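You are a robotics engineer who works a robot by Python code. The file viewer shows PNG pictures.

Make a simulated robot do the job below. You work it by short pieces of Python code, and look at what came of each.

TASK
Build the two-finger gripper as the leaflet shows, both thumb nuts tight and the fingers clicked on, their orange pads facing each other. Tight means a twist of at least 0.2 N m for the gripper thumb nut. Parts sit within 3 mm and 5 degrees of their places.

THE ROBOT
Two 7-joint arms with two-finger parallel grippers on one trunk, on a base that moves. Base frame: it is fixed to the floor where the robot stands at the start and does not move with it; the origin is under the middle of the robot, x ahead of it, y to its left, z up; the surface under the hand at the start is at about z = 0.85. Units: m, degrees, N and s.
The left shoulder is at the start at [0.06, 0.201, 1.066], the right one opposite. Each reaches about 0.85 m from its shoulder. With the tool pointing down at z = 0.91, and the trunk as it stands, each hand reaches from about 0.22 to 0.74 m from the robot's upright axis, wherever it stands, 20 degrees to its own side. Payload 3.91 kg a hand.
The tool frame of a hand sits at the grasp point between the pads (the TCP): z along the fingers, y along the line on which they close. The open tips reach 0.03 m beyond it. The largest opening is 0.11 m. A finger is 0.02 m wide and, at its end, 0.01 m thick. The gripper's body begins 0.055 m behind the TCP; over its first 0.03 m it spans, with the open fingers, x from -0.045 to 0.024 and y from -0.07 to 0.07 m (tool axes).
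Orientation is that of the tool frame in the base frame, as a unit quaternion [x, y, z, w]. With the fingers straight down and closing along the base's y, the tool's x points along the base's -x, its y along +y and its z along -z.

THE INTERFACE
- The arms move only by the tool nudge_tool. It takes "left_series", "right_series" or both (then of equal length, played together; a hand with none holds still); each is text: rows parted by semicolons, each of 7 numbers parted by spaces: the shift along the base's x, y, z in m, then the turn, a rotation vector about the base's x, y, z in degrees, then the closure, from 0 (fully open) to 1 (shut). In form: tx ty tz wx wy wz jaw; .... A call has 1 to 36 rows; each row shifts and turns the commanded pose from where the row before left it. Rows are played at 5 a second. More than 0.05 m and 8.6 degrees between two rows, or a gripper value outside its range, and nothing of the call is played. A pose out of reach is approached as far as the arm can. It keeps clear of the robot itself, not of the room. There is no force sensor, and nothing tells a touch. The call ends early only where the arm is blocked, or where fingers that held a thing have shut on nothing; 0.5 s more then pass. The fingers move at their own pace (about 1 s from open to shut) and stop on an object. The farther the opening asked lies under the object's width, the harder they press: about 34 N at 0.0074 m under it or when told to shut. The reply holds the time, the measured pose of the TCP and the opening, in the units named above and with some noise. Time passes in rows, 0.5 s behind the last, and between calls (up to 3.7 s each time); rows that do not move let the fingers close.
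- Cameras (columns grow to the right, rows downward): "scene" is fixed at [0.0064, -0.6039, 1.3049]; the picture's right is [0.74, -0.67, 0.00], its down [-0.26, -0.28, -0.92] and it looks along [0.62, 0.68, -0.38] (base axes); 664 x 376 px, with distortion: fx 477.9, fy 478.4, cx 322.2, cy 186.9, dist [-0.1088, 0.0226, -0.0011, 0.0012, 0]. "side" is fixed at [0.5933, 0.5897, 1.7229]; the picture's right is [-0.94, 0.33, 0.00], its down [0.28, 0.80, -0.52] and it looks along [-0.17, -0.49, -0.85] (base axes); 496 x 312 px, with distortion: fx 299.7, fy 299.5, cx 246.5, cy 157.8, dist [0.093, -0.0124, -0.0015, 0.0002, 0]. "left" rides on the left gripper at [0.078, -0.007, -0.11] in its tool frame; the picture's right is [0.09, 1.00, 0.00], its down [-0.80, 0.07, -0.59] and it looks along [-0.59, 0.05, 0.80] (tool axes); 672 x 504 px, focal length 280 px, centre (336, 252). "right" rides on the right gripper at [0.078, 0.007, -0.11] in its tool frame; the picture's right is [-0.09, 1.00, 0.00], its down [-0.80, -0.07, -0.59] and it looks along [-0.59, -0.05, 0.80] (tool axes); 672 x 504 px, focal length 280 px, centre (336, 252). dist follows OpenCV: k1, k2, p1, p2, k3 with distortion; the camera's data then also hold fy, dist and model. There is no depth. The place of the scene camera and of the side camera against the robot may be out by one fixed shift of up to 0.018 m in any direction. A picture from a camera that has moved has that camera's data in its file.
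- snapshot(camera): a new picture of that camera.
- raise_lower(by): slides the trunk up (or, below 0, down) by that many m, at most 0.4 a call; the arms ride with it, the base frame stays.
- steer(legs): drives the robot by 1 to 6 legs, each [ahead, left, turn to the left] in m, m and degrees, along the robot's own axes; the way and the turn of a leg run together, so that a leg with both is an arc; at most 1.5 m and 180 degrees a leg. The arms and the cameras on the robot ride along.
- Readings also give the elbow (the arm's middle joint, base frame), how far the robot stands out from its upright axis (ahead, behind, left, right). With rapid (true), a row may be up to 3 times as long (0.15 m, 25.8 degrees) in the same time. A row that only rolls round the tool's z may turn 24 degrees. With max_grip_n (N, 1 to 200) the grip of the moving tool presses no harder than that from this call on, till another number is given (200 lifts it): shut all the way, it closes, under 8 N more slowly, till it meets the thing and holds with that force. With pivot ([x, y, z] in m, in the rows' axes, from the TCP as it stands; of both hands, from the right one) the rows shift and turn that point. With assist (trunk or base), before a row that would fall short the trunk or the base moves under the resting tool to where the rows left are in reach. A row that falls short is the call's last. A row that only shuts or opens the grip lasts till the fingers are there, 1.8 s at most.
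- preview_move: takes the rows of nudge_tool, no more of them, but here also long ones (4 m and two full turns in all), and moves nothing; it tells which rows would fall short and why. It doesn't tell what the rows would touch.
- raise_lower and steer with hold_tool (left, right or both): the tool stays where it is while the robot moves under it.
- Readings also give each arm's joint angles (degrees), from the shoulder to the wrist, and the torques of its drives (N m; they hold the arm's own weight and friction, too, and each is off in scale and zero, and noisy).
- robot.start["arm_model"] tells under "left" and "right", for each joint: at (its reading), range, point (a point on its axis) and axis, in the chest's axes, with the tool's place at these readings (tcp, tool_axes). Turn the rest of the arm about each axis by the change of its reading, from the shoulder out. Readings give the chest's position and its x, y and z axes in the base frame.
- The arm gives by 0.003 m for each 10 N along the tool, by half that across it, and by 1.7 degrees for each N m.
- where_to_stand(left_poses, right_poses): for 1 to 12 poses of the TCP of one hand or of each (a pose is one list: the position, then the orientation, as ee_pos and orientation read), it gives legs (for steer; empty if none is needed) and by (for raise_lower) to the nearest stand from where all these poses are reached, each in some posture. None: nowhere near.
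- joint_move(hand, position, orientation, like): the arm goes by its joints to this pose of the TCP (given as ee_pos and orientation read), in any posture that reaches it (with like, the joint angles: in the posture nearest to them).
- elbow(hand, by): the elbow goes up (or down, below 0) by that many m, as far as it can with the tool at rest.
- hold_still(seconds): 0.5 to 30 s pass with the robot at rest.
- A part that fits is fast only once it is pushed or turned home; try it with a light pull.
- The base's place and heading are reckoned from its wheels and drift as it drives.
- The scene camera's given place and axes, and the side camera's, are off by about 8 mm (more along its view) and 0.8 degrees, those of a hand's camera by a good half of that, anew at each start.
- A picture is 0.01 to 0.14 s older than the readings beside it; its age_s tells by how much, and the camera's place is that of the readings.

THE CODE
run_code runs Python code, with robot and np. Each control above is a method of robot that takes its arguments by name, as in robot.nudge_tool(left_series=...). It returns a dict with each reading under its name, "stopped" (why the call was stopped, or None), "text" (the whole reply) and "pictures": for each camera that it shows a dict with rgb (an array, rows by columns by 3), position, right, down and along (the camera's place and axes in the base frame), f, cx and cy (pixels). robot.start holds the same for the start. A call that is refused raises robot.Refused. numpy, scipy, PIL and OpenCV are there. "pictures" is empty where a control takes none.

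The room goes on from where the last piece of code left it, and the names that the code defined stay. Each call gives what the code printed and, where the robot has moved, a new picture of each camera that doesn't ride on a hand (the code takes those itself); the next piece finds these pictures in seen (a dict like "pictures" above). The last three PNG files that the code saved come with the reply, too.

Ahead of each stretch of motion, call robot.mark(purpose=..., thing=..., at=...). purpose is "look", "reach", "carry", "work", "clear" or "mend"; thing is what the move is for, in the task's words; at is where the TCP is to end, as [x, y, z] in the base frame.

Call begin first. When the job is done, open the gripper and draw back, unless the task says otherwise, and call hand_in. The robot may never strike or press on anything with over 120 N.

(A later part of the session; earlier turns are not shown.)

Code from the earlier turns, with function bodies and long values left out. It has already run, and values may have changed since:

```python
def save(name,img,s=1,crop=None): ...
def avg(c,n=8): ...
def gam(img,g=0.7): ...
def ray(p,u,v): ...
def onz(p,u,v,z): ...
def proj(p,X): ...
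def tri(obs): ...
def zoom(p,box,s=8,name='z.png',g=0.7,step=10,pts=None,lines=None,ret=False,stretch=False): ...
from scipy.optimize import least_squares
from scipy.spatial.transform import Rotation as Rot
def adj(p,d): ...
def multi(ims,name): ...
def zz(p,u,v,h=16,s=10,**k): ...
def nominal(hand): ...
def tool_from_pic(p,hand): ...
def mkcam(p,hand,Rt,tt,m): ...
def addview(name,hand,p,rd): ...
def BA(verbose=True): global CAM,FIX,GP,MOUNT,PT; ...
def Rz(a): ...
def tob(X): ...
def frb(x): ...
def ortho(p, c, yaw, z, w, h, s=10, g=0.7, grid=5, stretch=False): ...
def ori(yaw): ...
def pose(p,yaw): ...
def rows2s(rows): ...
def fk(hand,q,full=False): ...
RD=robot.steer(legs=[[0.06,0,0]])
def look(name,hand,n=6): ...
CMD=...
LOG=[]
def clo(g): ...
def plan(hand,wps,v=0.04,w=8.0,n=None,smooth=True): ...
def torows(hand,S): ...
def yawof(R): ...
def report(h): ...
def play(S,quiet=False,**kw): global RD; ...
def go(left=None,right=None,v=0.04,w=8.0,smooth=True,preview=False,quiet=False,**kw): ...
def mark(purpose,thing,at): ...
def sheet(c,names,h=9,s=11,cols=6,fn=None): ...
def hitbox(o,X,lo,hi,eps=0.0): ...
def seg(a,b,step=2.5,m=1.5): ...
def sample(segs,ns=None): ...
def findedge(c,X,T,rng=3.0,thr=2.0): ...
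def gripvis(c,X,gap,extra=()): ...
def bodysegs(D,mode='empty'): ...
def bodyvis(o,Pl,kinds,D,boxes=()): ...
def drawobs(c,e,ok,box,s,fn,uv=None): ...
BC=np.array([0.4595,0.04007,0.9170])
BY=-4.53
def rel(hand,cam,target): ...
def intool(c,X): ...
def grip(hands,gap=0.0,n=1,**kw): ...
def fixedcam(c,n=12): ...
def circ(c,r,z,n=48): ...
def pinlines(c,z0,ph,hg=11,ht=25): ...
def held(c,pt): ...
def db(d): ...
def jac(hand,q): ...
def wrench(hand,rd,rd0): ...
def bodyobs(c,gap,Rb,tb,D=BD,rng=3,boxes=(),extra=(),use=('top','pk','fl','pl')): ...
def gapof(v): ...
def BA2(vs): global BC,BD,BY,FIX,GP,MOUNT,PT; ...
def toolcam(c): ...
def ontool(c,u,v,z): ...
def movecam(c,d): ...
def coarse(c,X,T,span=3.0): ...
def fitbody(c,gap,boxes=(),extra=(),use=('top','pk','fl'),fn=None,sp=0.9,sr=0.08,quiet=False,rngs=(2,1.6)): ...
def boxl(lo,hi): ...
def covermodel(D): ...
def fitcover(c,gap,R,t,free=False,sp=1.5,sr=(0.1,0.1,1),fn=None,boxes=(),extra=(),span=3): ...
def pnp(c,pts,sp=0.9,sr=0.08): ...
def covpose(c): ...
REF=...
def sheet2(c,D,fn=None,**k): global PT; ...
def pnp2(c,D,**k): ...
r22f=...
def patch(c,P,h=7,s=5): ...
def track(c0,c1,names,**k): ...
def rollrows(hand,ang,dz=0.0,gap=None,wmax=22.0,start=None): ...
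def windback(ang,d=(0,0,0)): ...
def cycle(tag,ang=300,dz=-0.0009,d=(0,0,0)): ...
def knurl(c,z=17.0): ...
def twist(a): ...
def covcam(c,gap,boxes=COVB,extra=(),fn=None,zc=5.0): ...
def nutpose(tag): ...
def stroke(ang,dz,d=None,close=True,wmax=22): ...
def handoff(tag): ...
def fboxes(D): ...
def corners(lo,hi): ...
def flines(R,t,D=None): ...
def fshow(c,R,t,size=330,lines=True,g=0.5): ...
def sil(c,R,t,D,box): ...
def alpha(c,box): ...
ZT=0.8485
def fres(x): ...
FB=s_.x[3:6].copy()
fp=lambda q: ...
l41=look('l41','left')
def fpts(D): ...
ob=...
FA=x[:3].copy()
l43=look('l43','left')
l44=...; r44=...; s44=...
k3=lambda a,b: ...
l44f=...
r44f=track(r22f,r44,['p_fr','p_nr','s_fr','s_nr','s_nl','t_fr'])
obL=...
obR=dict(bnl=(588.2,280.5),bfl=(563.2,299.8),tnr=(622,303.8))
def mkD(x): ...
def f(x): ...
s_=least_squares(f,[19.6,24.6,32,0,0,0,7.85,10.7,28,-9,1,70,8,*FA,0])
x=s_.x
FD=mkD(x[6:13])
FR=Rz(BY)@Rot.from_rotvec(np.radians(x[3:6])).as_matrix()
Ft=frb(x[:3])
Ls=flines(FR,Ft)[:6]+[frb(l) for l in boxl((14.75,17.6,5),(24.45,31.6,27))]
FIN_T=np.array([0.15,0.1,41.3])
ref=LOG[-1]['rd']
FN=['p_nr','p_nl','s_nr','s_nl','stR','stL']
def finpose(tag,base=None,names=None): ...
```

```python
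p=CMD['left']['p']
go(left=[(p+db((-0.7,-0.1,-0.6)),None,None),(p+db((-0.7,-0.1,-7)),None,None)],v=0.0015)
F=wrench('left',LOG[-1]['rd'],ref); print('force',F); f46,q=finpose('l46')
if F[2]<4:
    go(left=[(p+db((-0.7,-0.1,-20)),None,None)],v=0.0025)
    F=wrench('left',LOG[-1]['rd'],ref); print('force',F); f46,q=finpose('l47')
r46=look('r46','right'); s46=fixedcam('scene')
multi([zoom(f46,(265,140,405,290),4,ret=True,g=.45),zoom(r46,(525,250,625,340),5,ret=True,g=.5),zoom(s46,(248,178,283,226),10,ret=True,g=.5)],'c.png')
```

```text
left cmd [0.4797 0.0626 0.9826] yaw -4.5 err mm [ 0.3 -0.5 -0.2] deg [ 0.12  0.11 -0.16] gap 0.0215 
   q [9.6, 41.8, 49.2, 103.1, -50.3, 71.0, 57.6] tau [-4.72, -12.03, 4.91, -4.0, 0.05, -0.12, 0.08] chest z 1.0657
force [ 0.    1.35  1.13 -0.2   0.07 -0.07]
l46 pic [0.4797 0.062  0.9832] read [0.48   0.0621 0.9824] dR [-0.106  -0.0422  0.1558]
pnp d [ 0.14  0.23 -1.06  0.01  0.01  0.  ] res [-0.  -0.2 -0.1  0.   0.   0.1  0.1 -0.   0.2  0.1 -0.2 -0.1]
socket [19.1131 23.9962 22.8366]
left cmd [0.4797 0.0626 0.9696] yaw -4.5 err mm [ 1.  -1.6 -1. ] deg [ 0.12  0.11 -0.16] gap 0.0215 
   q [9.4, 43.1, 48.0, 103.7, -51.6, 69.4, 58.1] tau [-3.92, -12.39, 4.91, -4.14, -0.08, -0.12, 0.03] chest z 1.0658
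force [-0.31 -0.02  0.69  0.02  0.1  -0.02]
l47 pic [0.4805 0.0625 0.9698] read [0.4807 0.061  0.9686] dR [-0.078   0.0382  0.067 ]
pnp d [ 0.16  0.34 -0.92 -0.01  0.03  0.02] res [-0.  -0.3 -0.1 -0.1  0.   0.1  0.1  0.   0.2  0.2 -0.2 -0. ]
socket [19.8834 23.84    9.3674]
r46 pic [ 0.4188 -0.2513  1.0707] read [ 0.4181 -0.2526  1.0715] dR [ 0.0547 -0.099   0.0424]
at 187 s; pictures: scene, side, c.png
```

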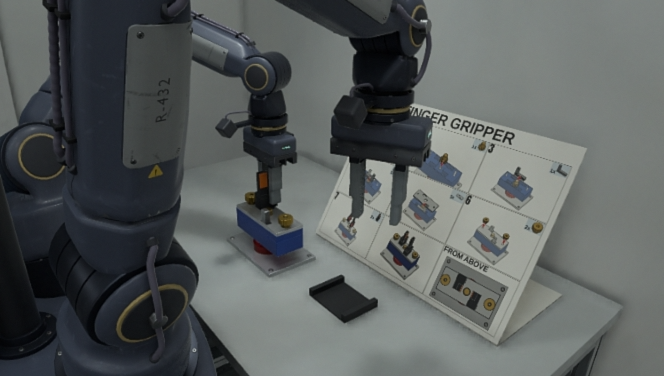

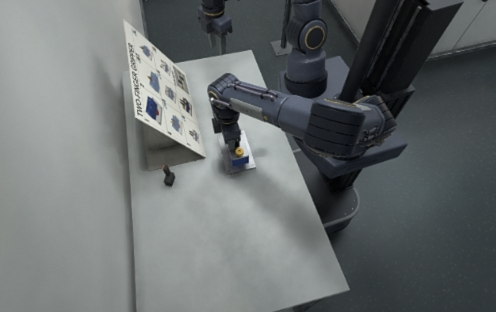

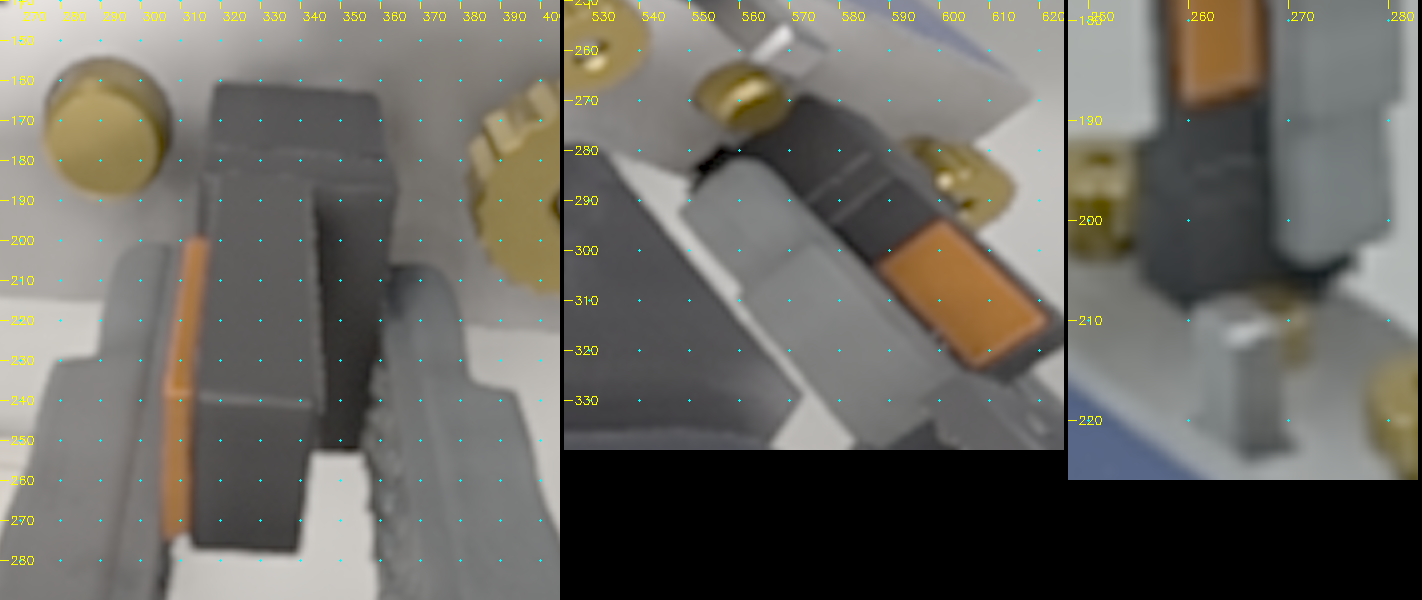

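```python
mark('work','first finger: press home until it clicks',frb((19.6,24,47)))
ref=LOG[-1]['rd']; p=CMD['left']['p'].copy()
go(left=[(p+db((0,0.2,-8)),None,None)],v=0.002)
F=wrench('left',LOG[-1]['rd'],ref); print('force',F); f48,q=finpose('l48')
multi([zoom(c,(295,150,375,290),6,ret=True,g=.45) for c in(f46,f48)],'c.png')
```

```text
left cmd [0.4797 0.0628 0.9616] yaw -4.5 err mm [ 0.1 -0.6  6. ] deg [ 0.12  0.22 -0.16] gap 0.0215 
   q [9.4, 43.3, 47.7, 103.7, -51.7, 69.2, 58.1] tau [-3.01, -6.86, 0.94, -1.91, -0.43, -0.63, 0.06] chest z 1.0664
force [-2.89  2.79 18.59 -0.3  -0.01 -0.03]
l48 pic [0.4799 0.0619 0.9673] read [0.4798 0.0622 0.9676] dR [-0.0384 -0.0516  0.1034]
pnp d [ 0.39  0.07 -0.53 -0.03  0.02  0.01] res [-0.1 -0.2 -0.1 -0.  -0.1 -0.   0.   0.   0.3  0.2 -0.1 -0. ]
socket [19.2862 23.8449  7.9914]
at 189 s; pictures: scene, side, c.png
```

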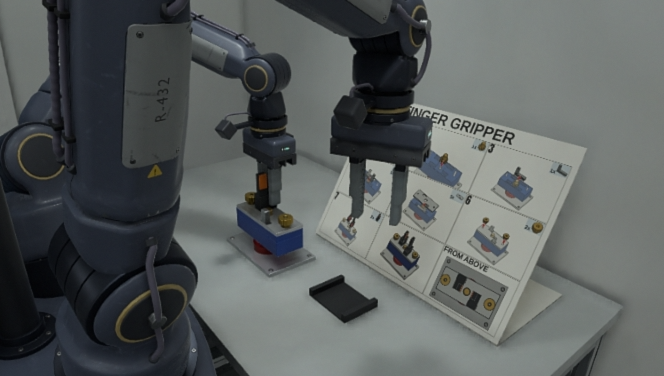

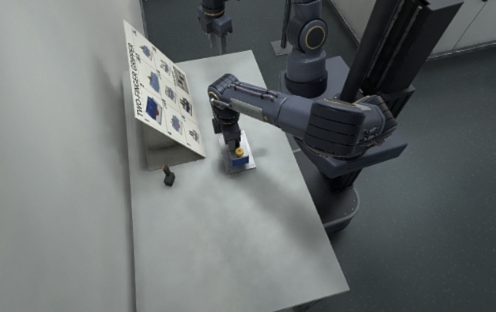

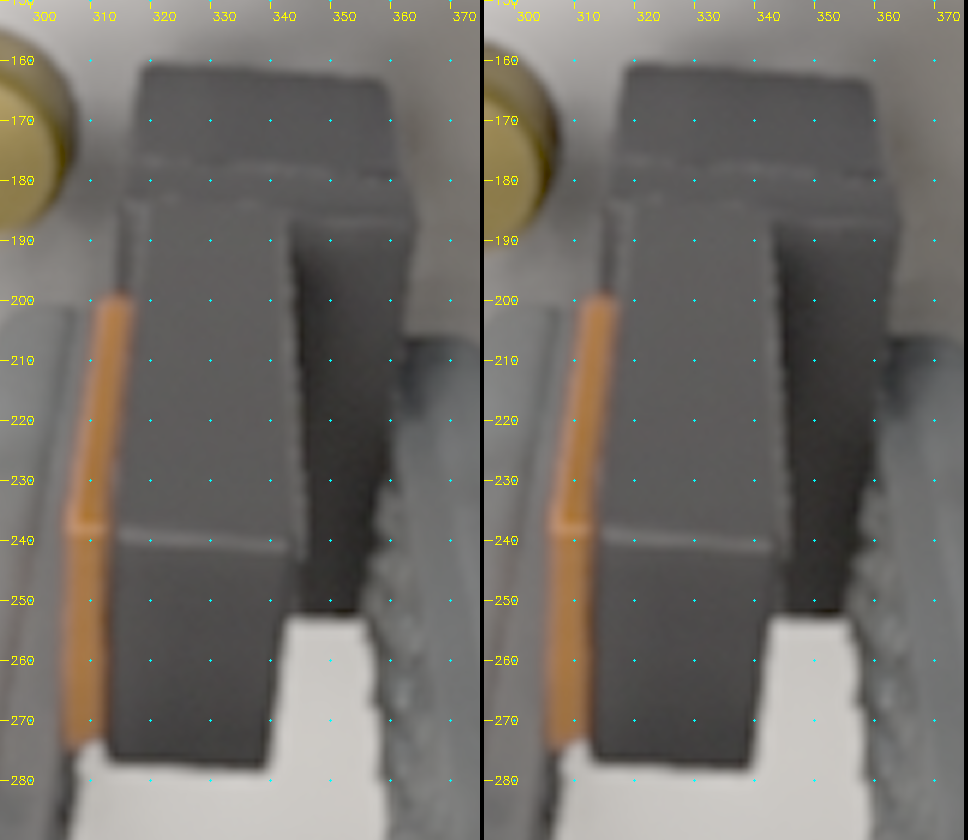

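```python
go(left=[(p+db((0,0.2,-13)),None,None)],v=0.002)
F=wrench('left',LOG[-1]['rd'],ref); print('force',F); f49,q=finpose('l49')
multi([zoom(c,(295,150,375,290),6,ret=True,g=.45) for c in(f48,f49)],'c.png')
```

```text
left cmd [0.4797 0.0628 0.9566] yaw -4.5 err mm [ 0.1 -0.6 11. ] deg [ 0.    0.11 -0.16] gap 0.0217 
   q [9.3, 43.3, 47.6, 103.7, -51.8, 69.0, 58.1] tau [-2.19, -3.62, -1.15, 0.47, -0.4, -1.12, 0.07] chest z 1.0667
force [-2.33  4.33 30.72 -0.19  0.3  -0.04]
l49 pic [0.4799 0.0619 0.9672] read [0.4798 0.0622 0.9676] dR [ 0.0583 -0.0586  0.1435]
pnp d [ 0.37  0.11 -0.55 -0.01  0.02  0.  ] res [-0.1 -0.2 -0.1  0.  -0.1 -0.   0.2  0.1  0.2  0.2 -0.1 -0.1]
socket [19.3674 23.8489  7.9518]
at 190 s; pictures: scene, side, c.png
```

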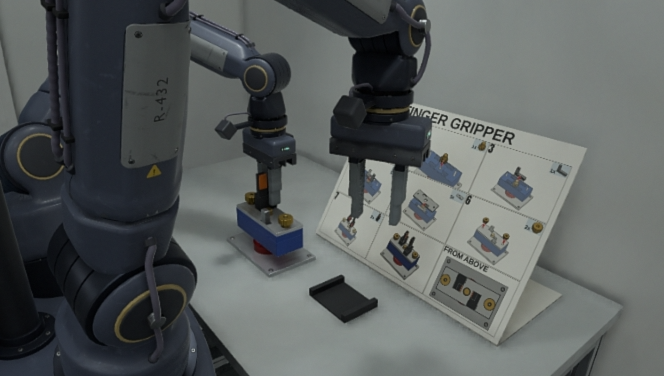

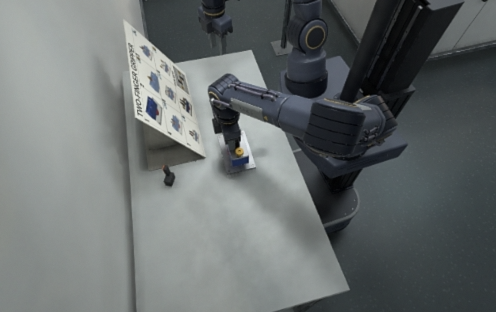

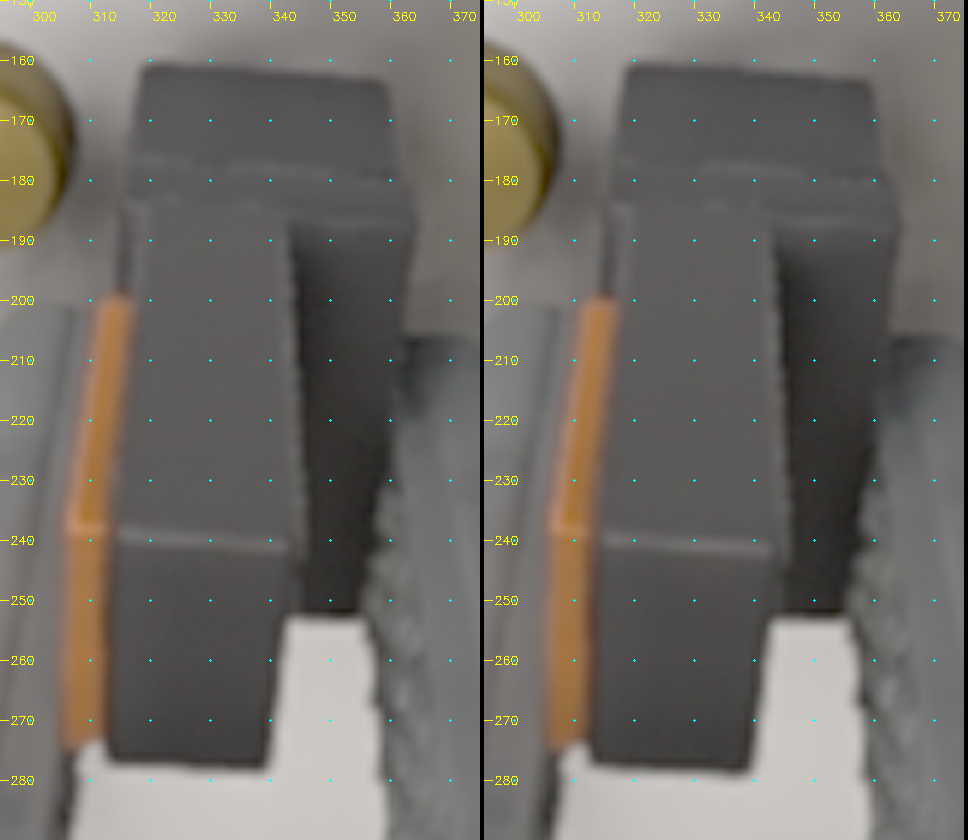

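```python
mark('work','first finger: light pull to check the click',frb((19.6,24,50)))
go(left=[(p+db((0,0.2,1.8)),None,None)],v=0.003)
F=wrench('left',LOG[-1]['rd'],ref); print('force',F); f50,q=finpose('l50')
```

```text
left cmd [0.4797 0.0628 0.9714] yaw -4.5 err mm [ 0.2 -0.1 -3.4] deg [ 0.12  0.11 -0.04] gap 0.0213 
   q [9.3, 42.8, 47.5, 104.0, -51.3, 69.0, 58.0] tau [-5.77, -14.68, 6.12, -4.9, 0.1, 0.04, 0.07] chest z 1.0654
force [ 1.23  0.67 -6.5  -0.2   0.03 -0.04]
l50 pic [0.48   0.0624 0.9677] read [0.4799 0.0627 0.968 ] dR [-0.0243  0.0137  0.0673]
pnp d [ 0.37  0.06 -0.45 -0.01  0.05 -0.04] res [-0.1 -0.3 -0.1  0.  -0.  -0.1  0.1  0.   0.3  0.1 -0.2  0.2]
socket [19.3719 24.3604  8.5049]
at 191 s; pictures: scene, side
```

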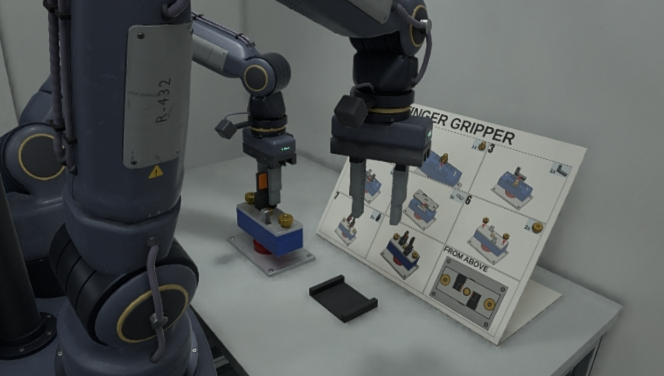

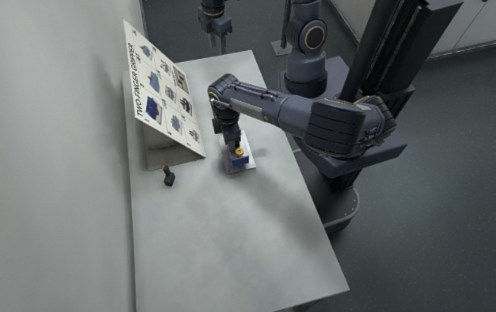

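```python
LEAN=12.0
def oril(yaw,lean): return ori(yaw)*Rot.from_euler('y',-lean,degrees=True)   # wrist leans toward the tool's +x
A_,B_,C_=np.array([0.5666,0.0298,0.849]),np.array([0.7165,0.0205,1.1084]),np.array([0.5372,-0.3889,0.8504])
uu,vv=np.meshgrid(np.linspace(0,1,61),np.linspace(0,0.5,43)); LEAF=(A_+uu[...,None]*(B_-A_)+vv[...,None]*(C_-A_)).reshape(-1,3)
def clearance(p,R):
    Y=R.inv().apply(LEAF-p); d=[]
    for lo,hi in[((-.012,-.04,-.055),(.012,.04,.03)),((-.03,-.075,-.115),(.028,.075,-.055)),((-.06,-.035,-.12),(0,.035,-.055)),((.0,-.035,-.15),(.115,.02,-.09))]:
        d.append(np.linalg.norm(np.maximum(np.maximum(np.array(lo)-Y,Y-hi),0),axis=1).min())
    d.append((np.linalg.norm(np.c_[Y[:,:2],Y[:,2]-np.clip(Y[:,2],-.205,-.13)],axis=1)-0.058).min())
    return min(d)
RB=oril(FB[2]-180,LEAN); up=-RB.apply([0,0,1]); print(up)
GB=np.array([FB[0]/1000,FB[1]/1000,ZT+0.020]); TB=GB+0.0215*up
p=CMD['left']['p']
wp=[(p+[0,0,0.03],BY,0.029),(p+[0.03,0.012,0.06],BY-6,0.034),((0.59,0.15,1.03),oril(-65,6),0.04),(TB+0.075*up+[0,0.012,0],oril(FB[2]-177,LEAN),0.04),(TB+0.028*up,RB,0.04)]
print(np.round([clearance(s[0],s[1]) for s in plan('left',wp)],3),clearance(TB,RB),clearance(GB+[0,0,0.021],ori(FB[2]-180)))
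go(left=wp+[(TB,RB,0.03)],preview=True)
```

```text
[0.1092 0.1769 0.9781]
[0.114 0.118 0.125 0.125 0.12  0.115 0.113 0.11  0.108 0.107 0.108 0.102
 0.085 0.071 0.059 0.051 0.048 0.049 0.047 0.042 0.04  0.039] 0.040498634838601576 0.005999272149511202
23 every row is in reach
at 191 s; pictures: scene, side
```

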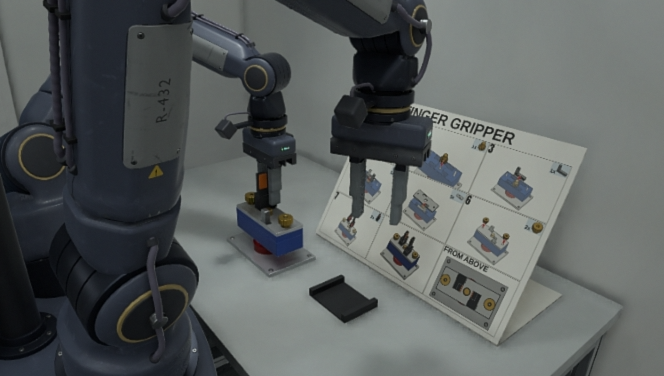

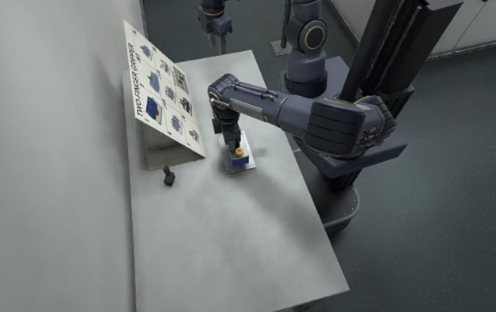

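```python
mark('clear','first finger',p+[0.03,0.012,0.06])
R=CMD['left']['R']; pn=p+[0,0,-0.003]
play({'left':[[pn,R,1.0]]+[[pn,R,clo(0.028)]]*2},quiet=True)
mark('reach','second finger',TB)
go(left=wp)
l51=look('l51','left'); r51=look('r51','right'); s51=fixedcam('scene')
zoom(l51,(250,150,420,320),6,'a.png',step=0,lines=flines(*fp(FB)),g=.5)
zoom(l51,(280,165,390,315),7,'b.png',step=10,g=.45)
multi([zoom(s51,(225,160,320,265),7,ret=True,step=0),zoom(r51,(480,205,640,340),5,ret=True,step=0)],'c.png')
```

```text
left cmd [0.7058 0.0944 0.9169] yaw -121.2 err mm [ 1. -1. -0.] deg [0.32 0.16 0.3 ] gap 0.0386 
   q [7.7, 78.2, 60.0, 38.1, -65.3, 91.7, -94.9] tau [-7.05, -19.51, 4.47, -1.37, 0.23, -0.08, 0.07] chest z 1.065
l51 pic [0.7072 0.0936 0.9168] read [0.7068 0.0934 0.9169] dR [-0.0719 -0.1054  0.1584]
r51 pic [ 0.4189 -0.2514  1.0705] read [ 0.4183 -0.2529  1.0704] dR [ 0.0561 -0.0709  0.0397]
at 197 s; pictures: scene, side, a.png, b.png, c.png
```

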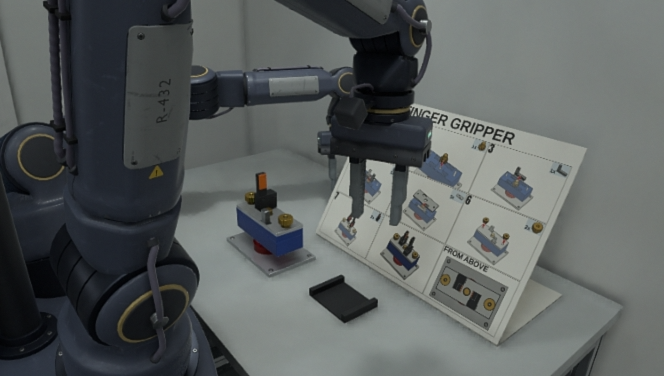

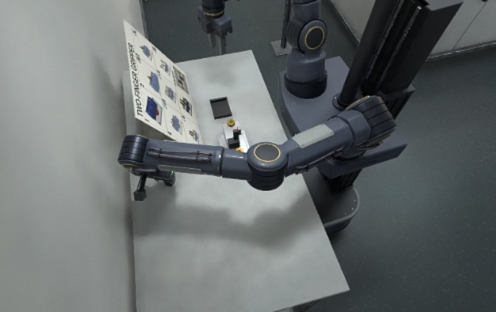

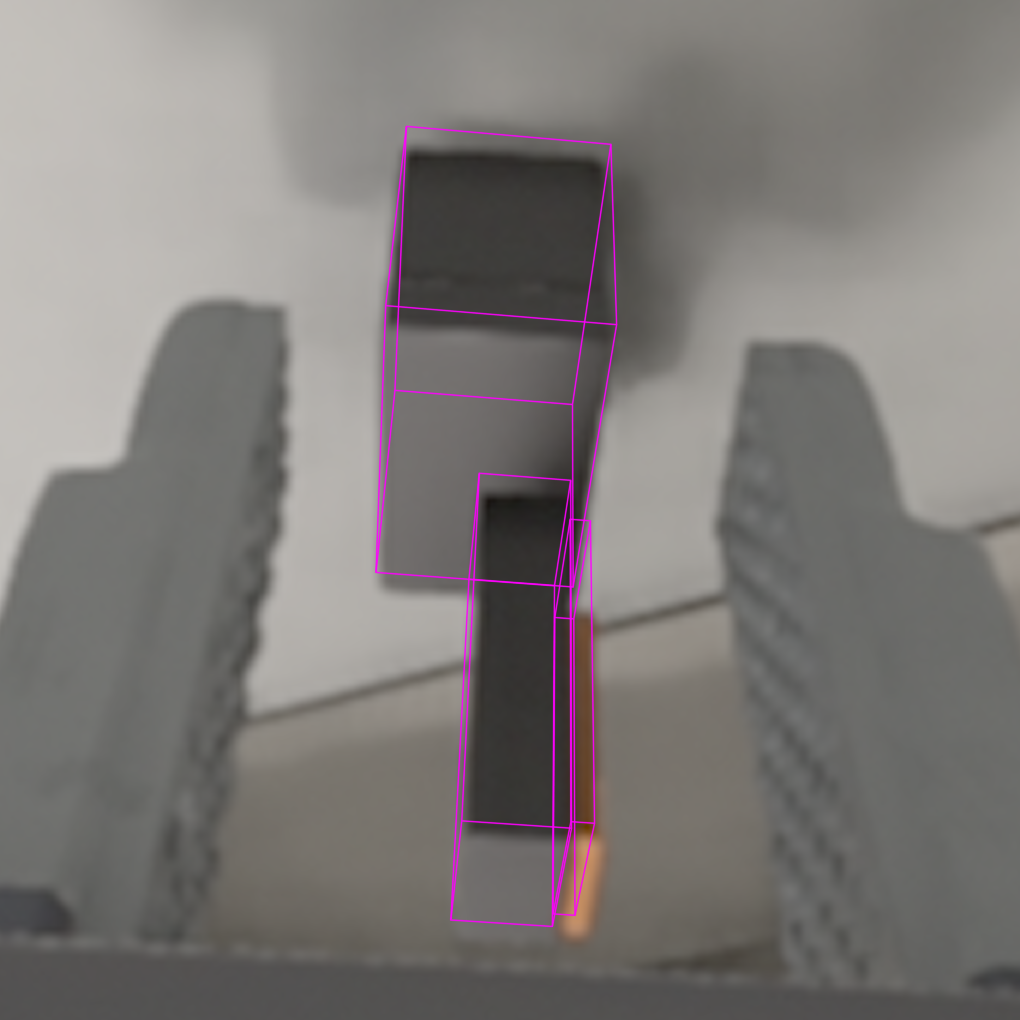

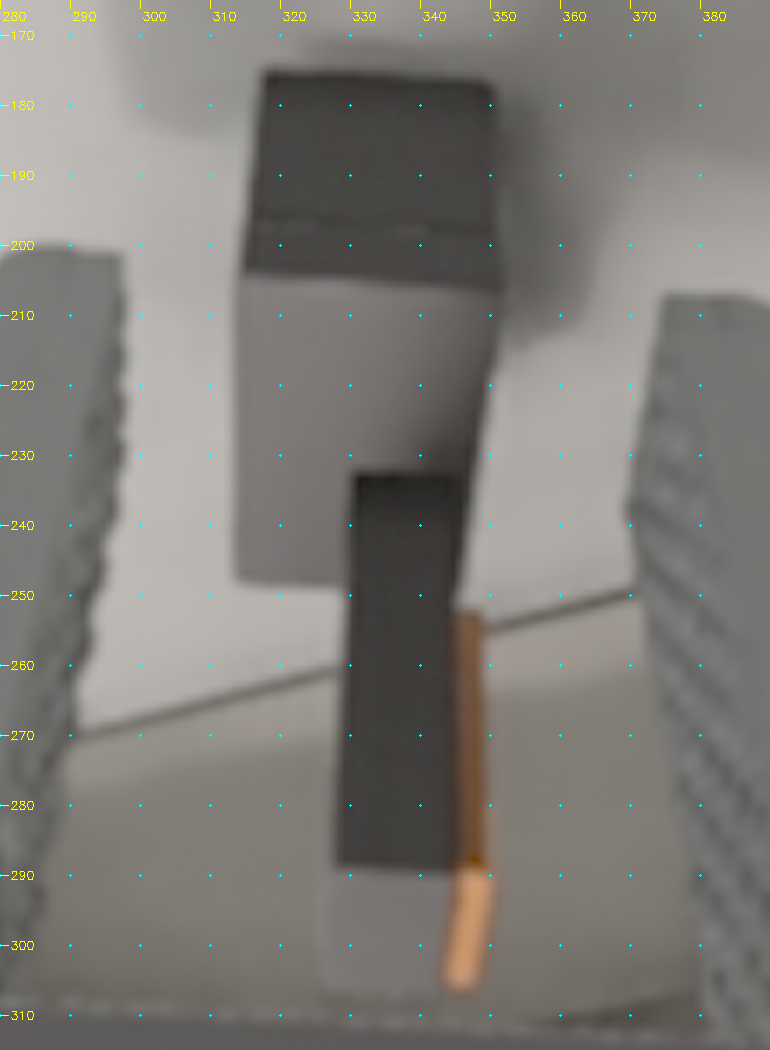

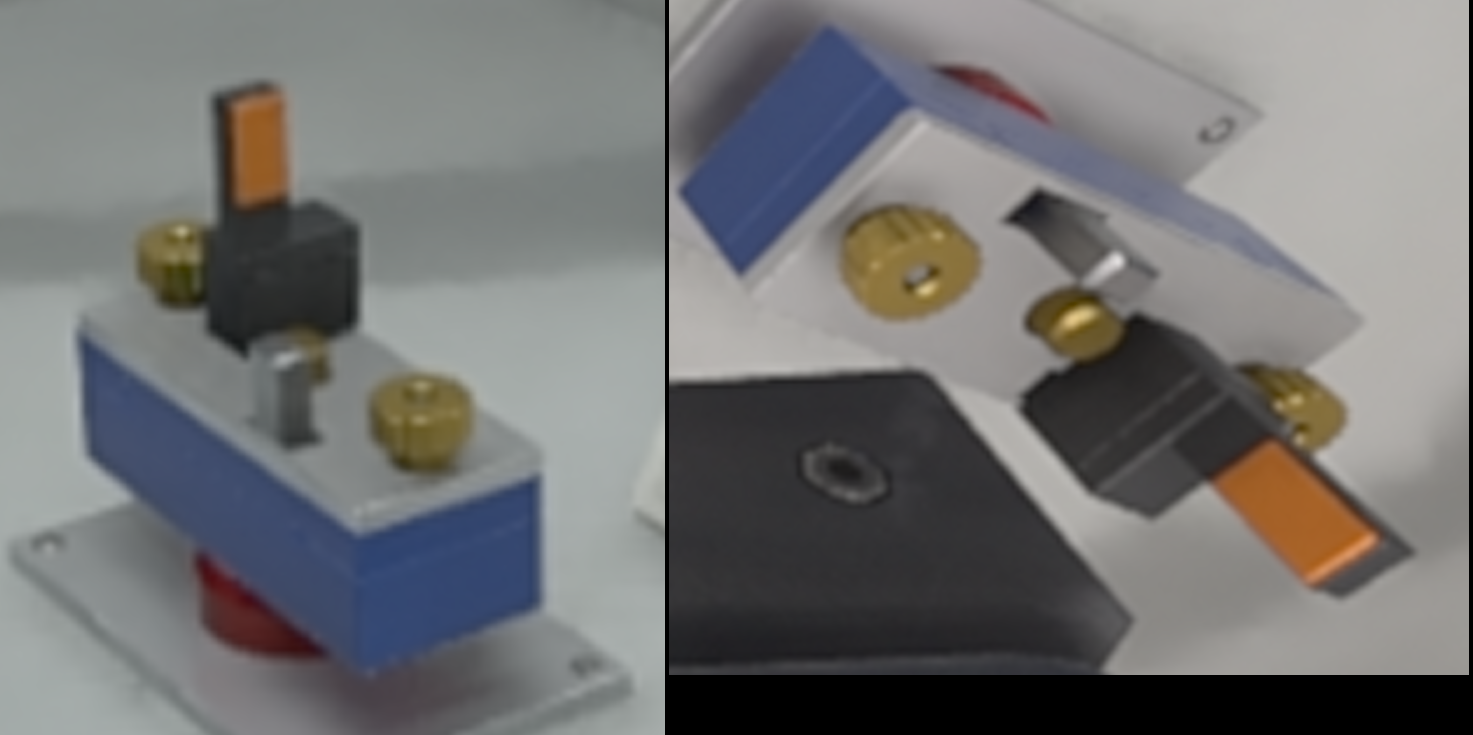

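```python
ob5=dict(bfr=(317.3,175),bfl=(350.8,176.7),tfr=(314.3,203.8),tfl=(352,206.5),tnr=(313.2,248.2),kfr=(327.5,288.6),kfl=(345.3,289.6))
Pp=fpts(FD)
f=lambda x:np.r_[np.ravel([(proj(l51,Rz(x[2])@(np.array(Pp[k])*[1,1,1+x[4]/100])/1000+[x[0]/1000,x[1]/1000,ZT+x[3]/1000])-uv)/0.4 for k,uv in ob5.items()]),(x[3]-0.5)/0.6,x[4]/3]
s_=least_squares(f,[*FB,0,0]); print(s_.x,np.round(s_.fun,1)); FB=s_.x[:3].copy()
RB=oril(FB[2]-180.3,LEAN); up=-RB.apply([0,0,1]); GB=np.array([FB[0]/1000,FB[1]/1000,ZT+0.0205]); TB=GB+0.0215*up
go(left=[(rel('left',l51,TB),RB,0.032)],v=0.008)
l52=look('l52','left')
zoom(l52,(260,170,410,320),6,'a.png',step=0,lines=flines(*fp(FB)),g=.5)
```

```text
[699.3318  83.8698  59.4659   0.4122  -1.0461] [-0.1 -1.2  0.9  0.4 -1.1  1.1  0.1  0.6  0.5 -0.8 -0.8 -0.2  0.7 -0.1
 -0.1 -0.3]
left cmd [0.7004 0.0886 0.8901] yaw -120.3 err mm [ 1.7 -0.8 -1.1] deg [ 0.31  0.06 -0.03] gap 0.0334 
   q [9.1, 79.6, 58.9, 41.3, -65.5, 88.3, -92.9] tau [-6.89, -19.25, 4.58, -1.41, 0.26, -0.06, 0.07] chest z 1.0651
l52 pic [0.7022 0.0879 0.8896] read [0.7021 0.0878 0.889 ] dR [-0.0598  0.0182  0.0155]
at 198 s; pictures: scene, side, a.png
```

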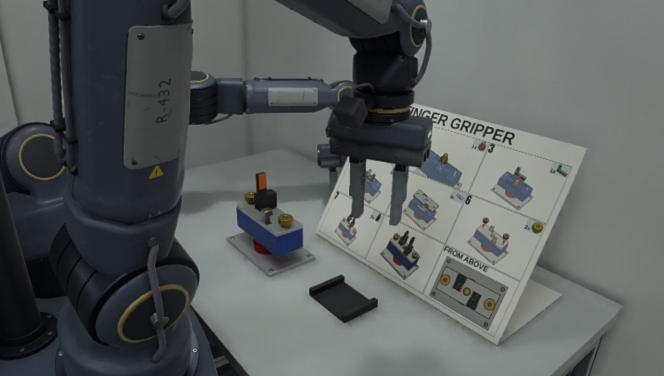

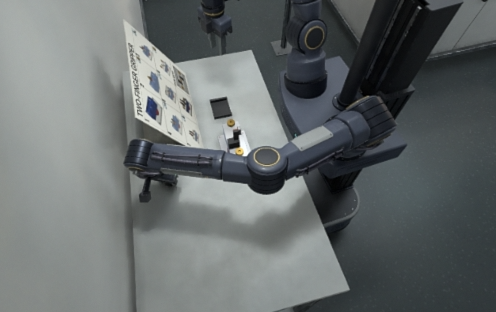

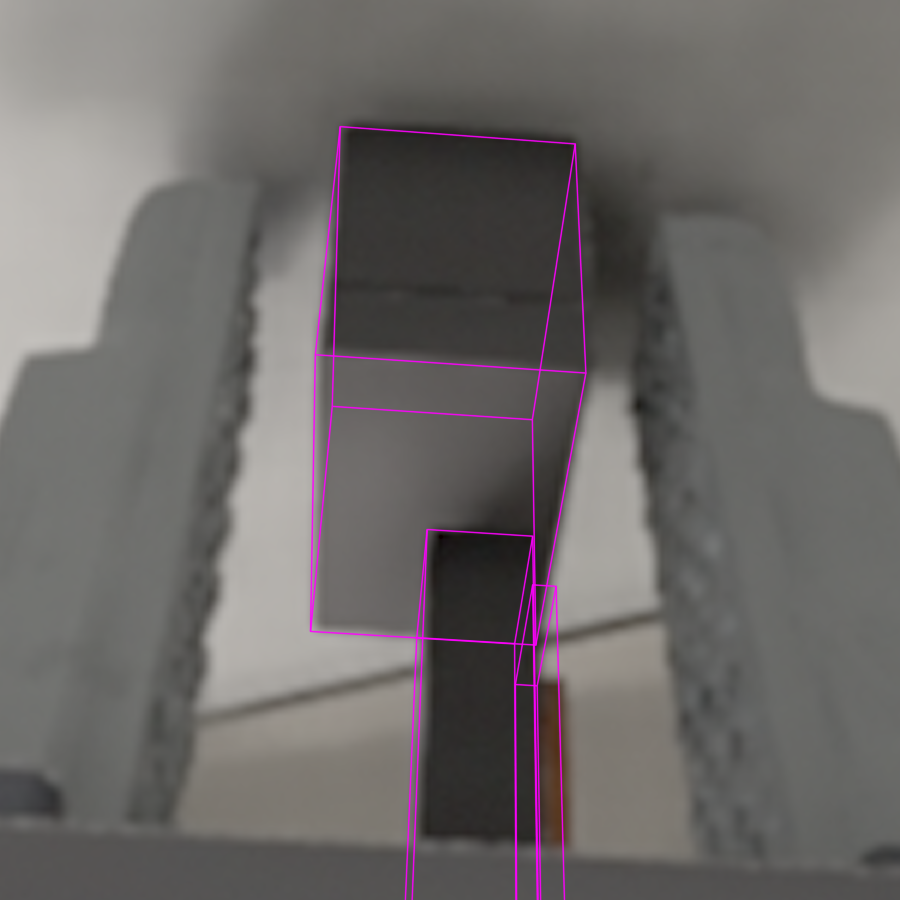

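```python
grip(['left'],0.0)
l53=look('l53','left')
FIN_T=intool(l52,fp(FB)[1]); FIN_T[1]=0; print(FIN_T)
RN=oril(BY,LEAN); tF=frb((-19.3,-24.2,32))-RN.apply(FIN_T/1000)+[0,0,0.0005]
p=CMD['left']['p']
wp=[(p+0.06*up+[0,0.006,0],RB,None),((0.60,0.14,1.055),oril(-72,LEAN),None),((0.48,0.06,1.068),oril(-22,LEAN),None),(tF+[0,0,0.062],RN,None),(tF,RN,None)]
cl=[clearance(s[0],s[1]) for s in plan('left',wp)]; print(min(cl)); go(left=wp,preview=True)
if 0.018<RD['left_finger_gap']<0.024 and min(cl)>0.025:
    mark('carry','second finger onto the near post',tF+[0,0,-0.024])
    go(left=wp)
    l54=look('l54','left'); r54=look('r54','right'); s54=fixedcam('scene')
    zoom(l54,(160,60,590,330),3,'a.png',step=0)
    multi([zoom(l53,(295,165,375,305),6,ret=True,g=.45),zoom(l54,(295,165,375,305),6,ret=True,g=.45)],'b.png')
    multi([zoom(r54,(520,220,650,330),6,ret=True,g=.5),zoom(s54,(240,165,295,231),10,ret=True,g=.5)],'c.png')
```

```text
left cmd [0.7004 0.0886 0.8901] yaw -120.3 err mm [ 1.7 -0.6 -0.8] deg [ 0.31  0.06 -0.03] gap 0.0214 
   q [9.1, 79.6, 58.8, 41.2, -65.5, 88.4, -93.0] tau [-7.33, -19.37, 4.73, -1.9, 0.29, 0.06, 0.02] chest z 1.0651
l53 pic [0.7022 0.0881 0.8898] read [0.7021 0.088  0.8893] dR [-0.0318  0.0751  0.0183]
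[ 3.5668  0.     40.9528]
0.03876093077777074
23 every row is in reach
left cmd [0.4326 0.0179 0.9909] yaw -4.5 err mm [-0.6 -1.7 -1.6] deg [-0.19  0.4  -0.09] gap 0.0214 
   q [0.7, 36.6, 49.9, 115.4, -58.3, 62.2, 77.0] tau [-3.71, -10.81, 4.37, -4.38, -0.24, -0.15, 0.07] chest z 1.0656
l54 pic [0.432  0.0173 0.9902] read [0.432  0.0162 0.9893] dR [ 0.0905 -0.1142  0.1008]
r54 pic [ 0.4188 -0.2515  1.0706] read [ 0.4183 -0.253   1.0704] dR [ 0.0597 -0.0964  0.0406]
at 204 s; pictures: scene, side, a.png, b.png, c.png
```

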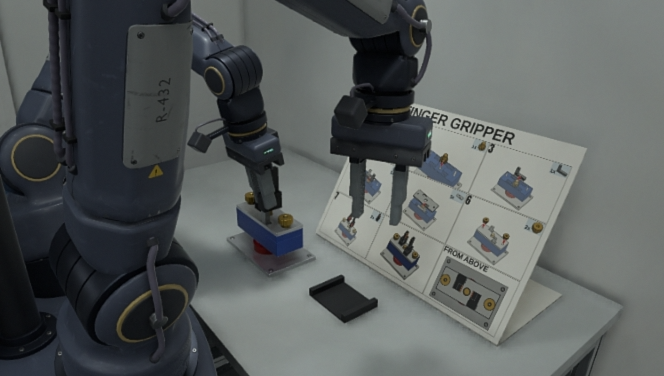

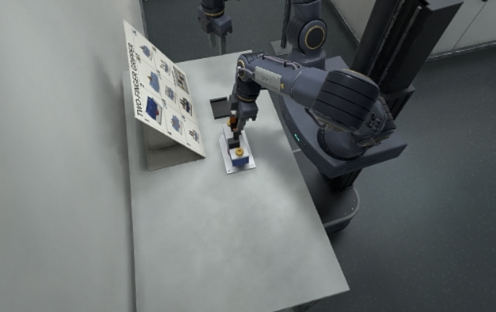

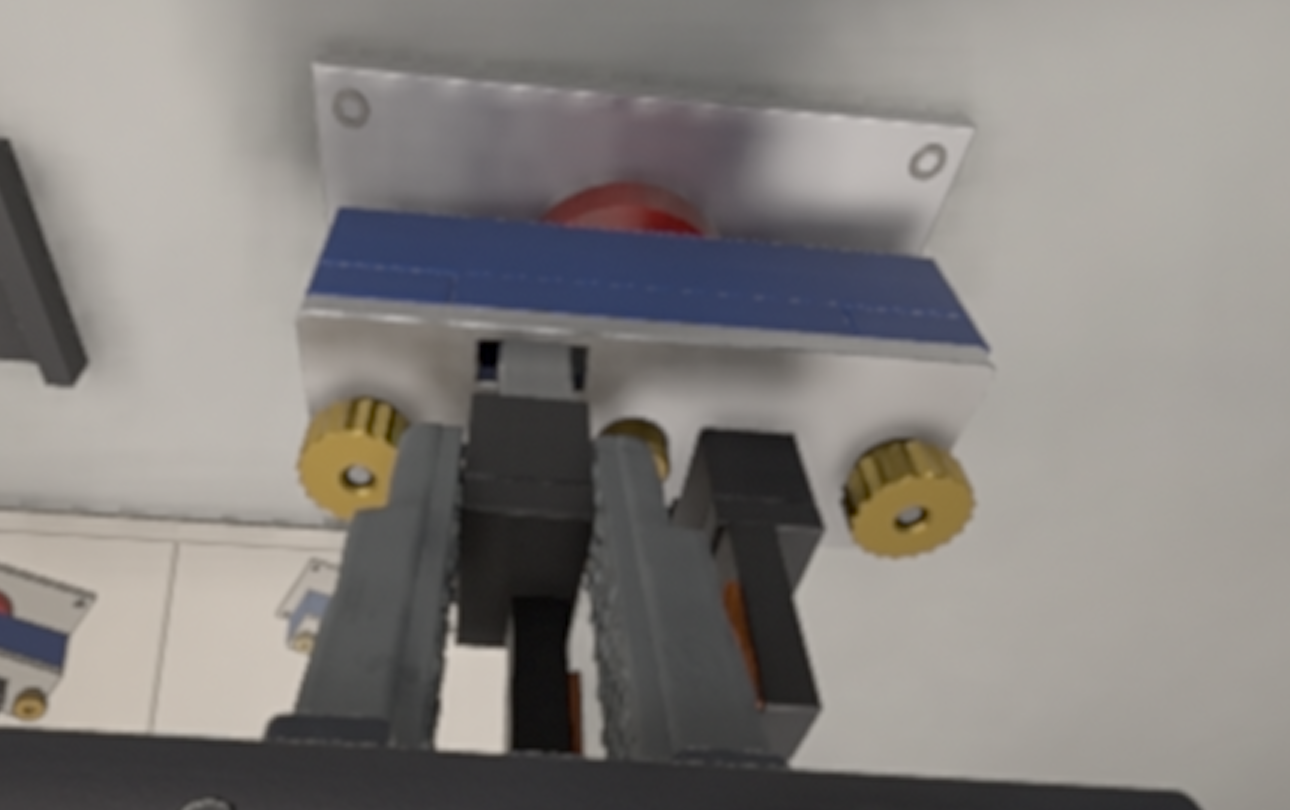

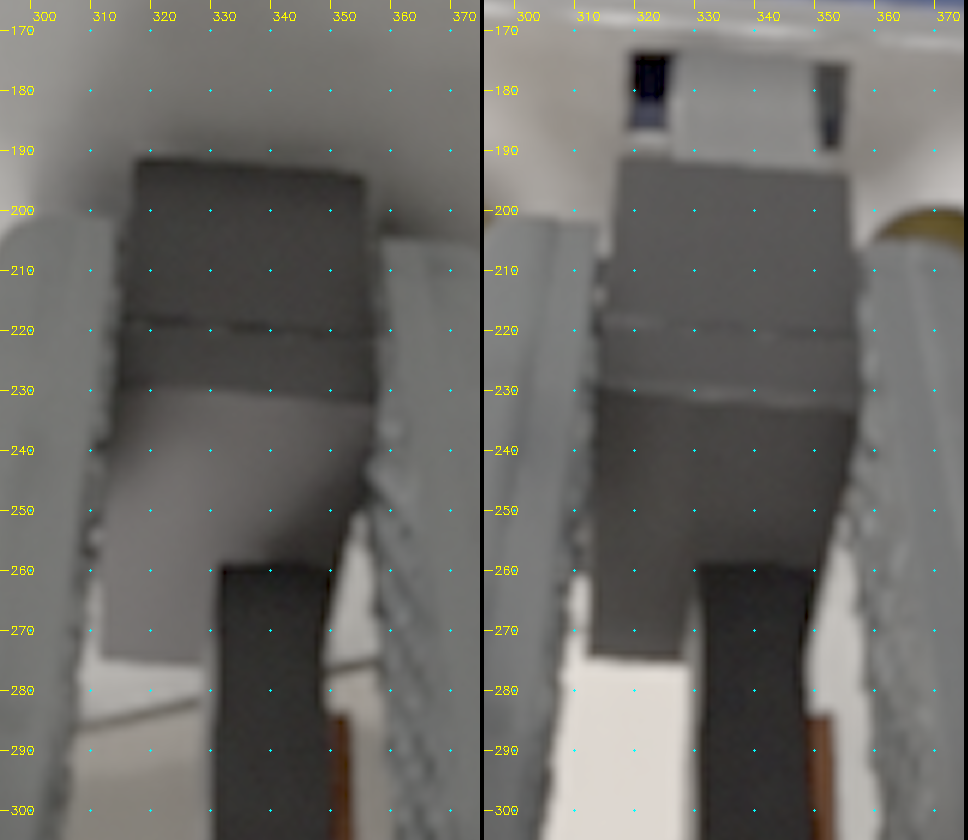

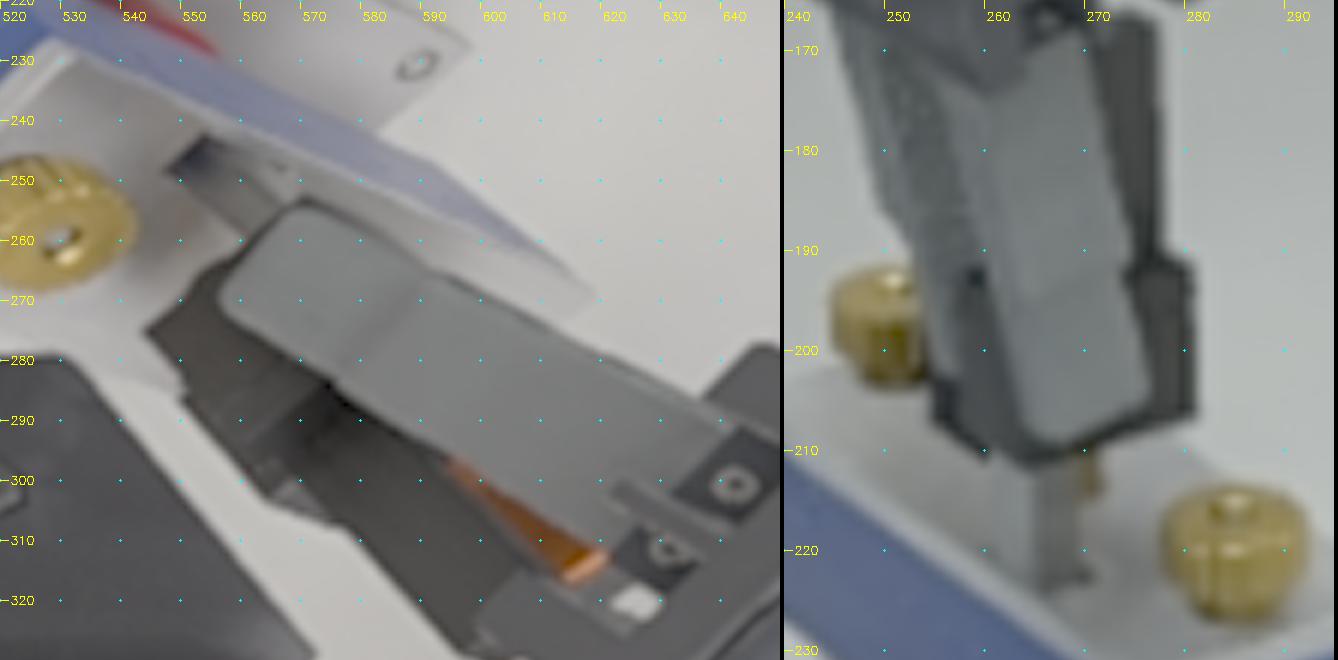

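```python
k3=lambda a,b:(160+a/3,60+b/3)
l54f=pnp2(l54,dict(p_nr=k3(313,64),p_nl=k3(974,128),s_nr=k3(351,107),s_nl=k3(927.5,160.5),stR=k3(358.5,473.5),stL=k3(910,514)))
r54f=track(r22f,r54,['p_fr','p_nr','s_fr','s_nr','s_nl','t_fr'])
print('by grasp',held(l54f,FIN_T))
def onx(c,u,v,xb):
    o,d=ray(c,u,v); o=tob(o); d=d@Rz(BY); return o+d*(xb-o[0])/d[0]
print('post',onx(l54f,326.8,175,-24.1),onx(l54f,349.7,177,-24.1))
obL=dict(bfr=(317.5,191),bfl=(356,194.2),tfr=(313.3,229.5),tfl=(357.5,233),tnr=(312,275)); obR=dict(bnr=(544,275.3),bfr=(569.3,252.8))
z0=held(l54f,FIN_T)[2]
def f(x):
    R=Rot.from_rotvec(np.radians(x[3:6])).as_matrix()@Rz(180); r=[]
    for c,ob_ in((l54f,obL),(r54f,obR)): r+=[(proj(c,frb(R@np.array(Pp[k])+x[:3]))-uv)/0.4 for k,uv in ob_.items()]
    return np.r_[np.ravel(r),x[3:6]/0.4,(x[2]-z0)/0.8]
s_=least_squares(f,[-19.3,-24.2,32,0,0,0]); x=s_.x; print(np.round(x,2),np.round(s_.fun,1))
Ls=flines(Rz(BY)@Rot.from_rotvec(np.radians(x[3:6])).as_matrix()@Rz(180),frb(x[:3]))[:6]+[frb(l) for l in boxl((-24.1,-31.1,5),(-14.4,-17.1,27))]
multi([zoom(r54f,(530,235,620,295),9,ret=True,g=.5,step=0,lines=Ls),zoom(s54,(250,186,285,224.6),14,ret=True,g=.5,step=0,lines=Ls)],'c.png')
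```

```text
pnp d [-0.18  0.29 -0.99  0.02  0.01  0.03] res [-0.3  0.1  0.5 -0.2 -0.3  0.4  0.4  0.5  0.4 -0.2 -0.6 -0.5]
pnp d [ 0.5  -0.4  -0.04 -0.03 -0.01 -0.01] res [-0.3  0.   0.   0.1 -0.1 -0.2 -0.1 -0.  -0.  -0.1  0.2  0.2]
by grasp [-20.2808 -25.1813  30.2975]
post [-24.1    -31.2091   7.4043] [-24.1    -17.358    7.5777]
[-19.36 -25.09  29.61   0.21   0.12   0.2 ] [-0.5  1.7  0.4  1.1 -0.5 -0.2  0.7 -1.1  0.2  0.3 -1.7 -0.8  1.9 -2.2
  0.5  0.3  0.5 -0.9]
at 204 s; pictures: c.png
```

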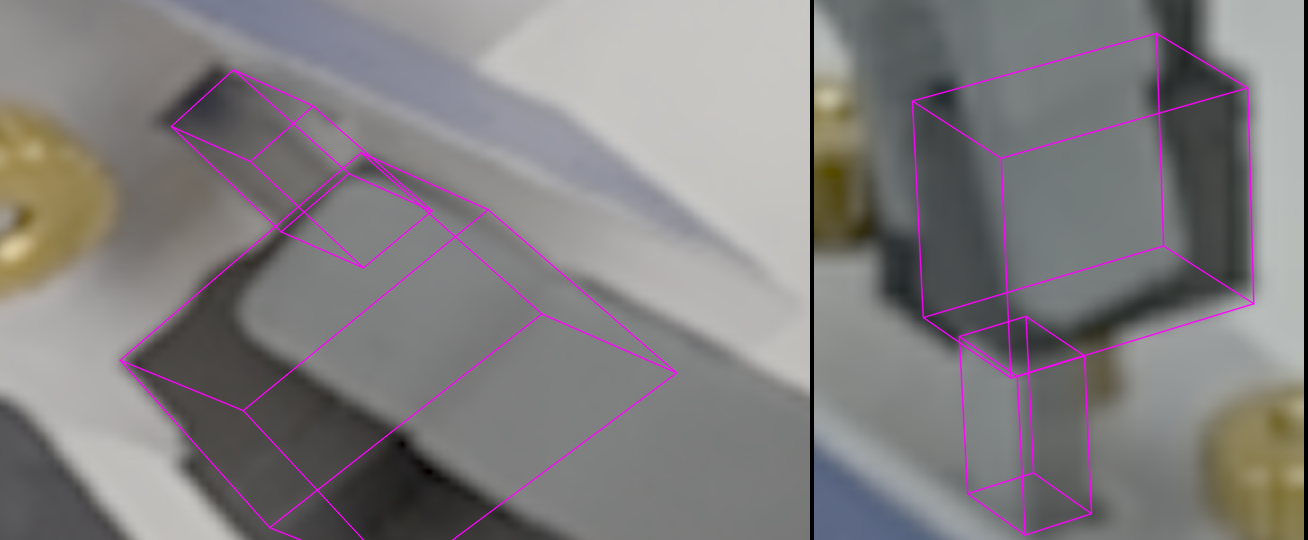

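```python
FIN_T=intool(l54f,frb((-19.65,-25.1,30.0))); ref=LOG[-1]['rd']; p=CMD['left']['p']
go(left=[(p+db((0.5,0.8,-0.6)),None,None),(p+db((0.5,0.8,-7)),None,None)],v=0.0015)
F=wrench('left',LOG[-1]['rd'],ref); print('force',F); f55,q=finpose('l55',l54f)
if F[2]<4:
    dy=float(np.clip(-24.2-q[1],-0.6,0.6))
    go(left=[(p+db((0.5,0.8+dy,-19.5)),None,None)],v=0.0025)
    F=wrench('left',LOG[-1]['rd'],ref); print('force',F); f55,q=finpose('l56',l54f)
r55=look('r55','right'); s55=fixedcam('scene')
multi([zoom(f55,(265,150,465,300),3.4,ret=True,g=.45),zoom(r55,(515,225,615,325),4,ret=True,g=.5),zoom(s55,(250,180,285,230),10,ret=True,g=.5)],'c.png')
```

```text
left cmd [0.4332 0.0186 0.9839] yaw -4.5 err mm [-0.4 -1.6 -0.3] deg [-0.19  0.29 -0.09] gap 0.0214 
   q [0.9, 37.1, 49.2, 115.7, -59.1, 61.3, 77.2] tau [-3.57, -11.04, 3.9, -4.33, -0.34, -0.07, 0.06] chest z 1.0655
force [-0.56 -0.64  0.7   0.03  0.02  0.01]
l55 pic [0.4334 0.0189 0.9839] read [0.4328 0.017  0.9836] dR [-0.0534 -0.0276  0.0525]
pnp d [ 0.07  0.76 -0.89 -0.01  0.01  0.01] res [ 0.1 -0.   0.  -0.1 -0.   0.  -0.1  0.   0.2  0.1 -0.1 -0.1]
socket [-18.4062 -23.4169  24.1327]
left cmd [0.4332 0.018  0.9714] yaw -4.5 err mm [0.3 0.5 0.6] deg [-0.19  0.4  -0.09] gap 0.0214 
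   q [0.3, 38.4, 47.6, 116.5, -61.0, 59.9, 78.7] tau [-3.32, -10.85, 3.98, -4.5, -0.52, -0.22, 0.06] chest z 1.0656
force [-1.33 -0.21  1.42  0.07  0.11  0.02]
l56 pic [0.4332 0.0185 0.9703] read [0.4335 0.0185 0.972 ] dR [ 0.0561 -0.0841  0.0613]
pnp d [-0.38  0.01 -0.69  0.    0.02  0.  ] res [-0.1 -0.1  0.1 -0.  -0.   0.1  0.1  0.   0.1  0.  -0.2 -0.1]
socket [-18.6511 -23.5889  11.7282]
r55 pic [ 0.4188 -0.2515  1.0706] read [ 0.4183 -0.253   1.0704] dR [ 0.0597 -0.0964  0.0406]
at 207 s; pictures: scene, side, c.png
```

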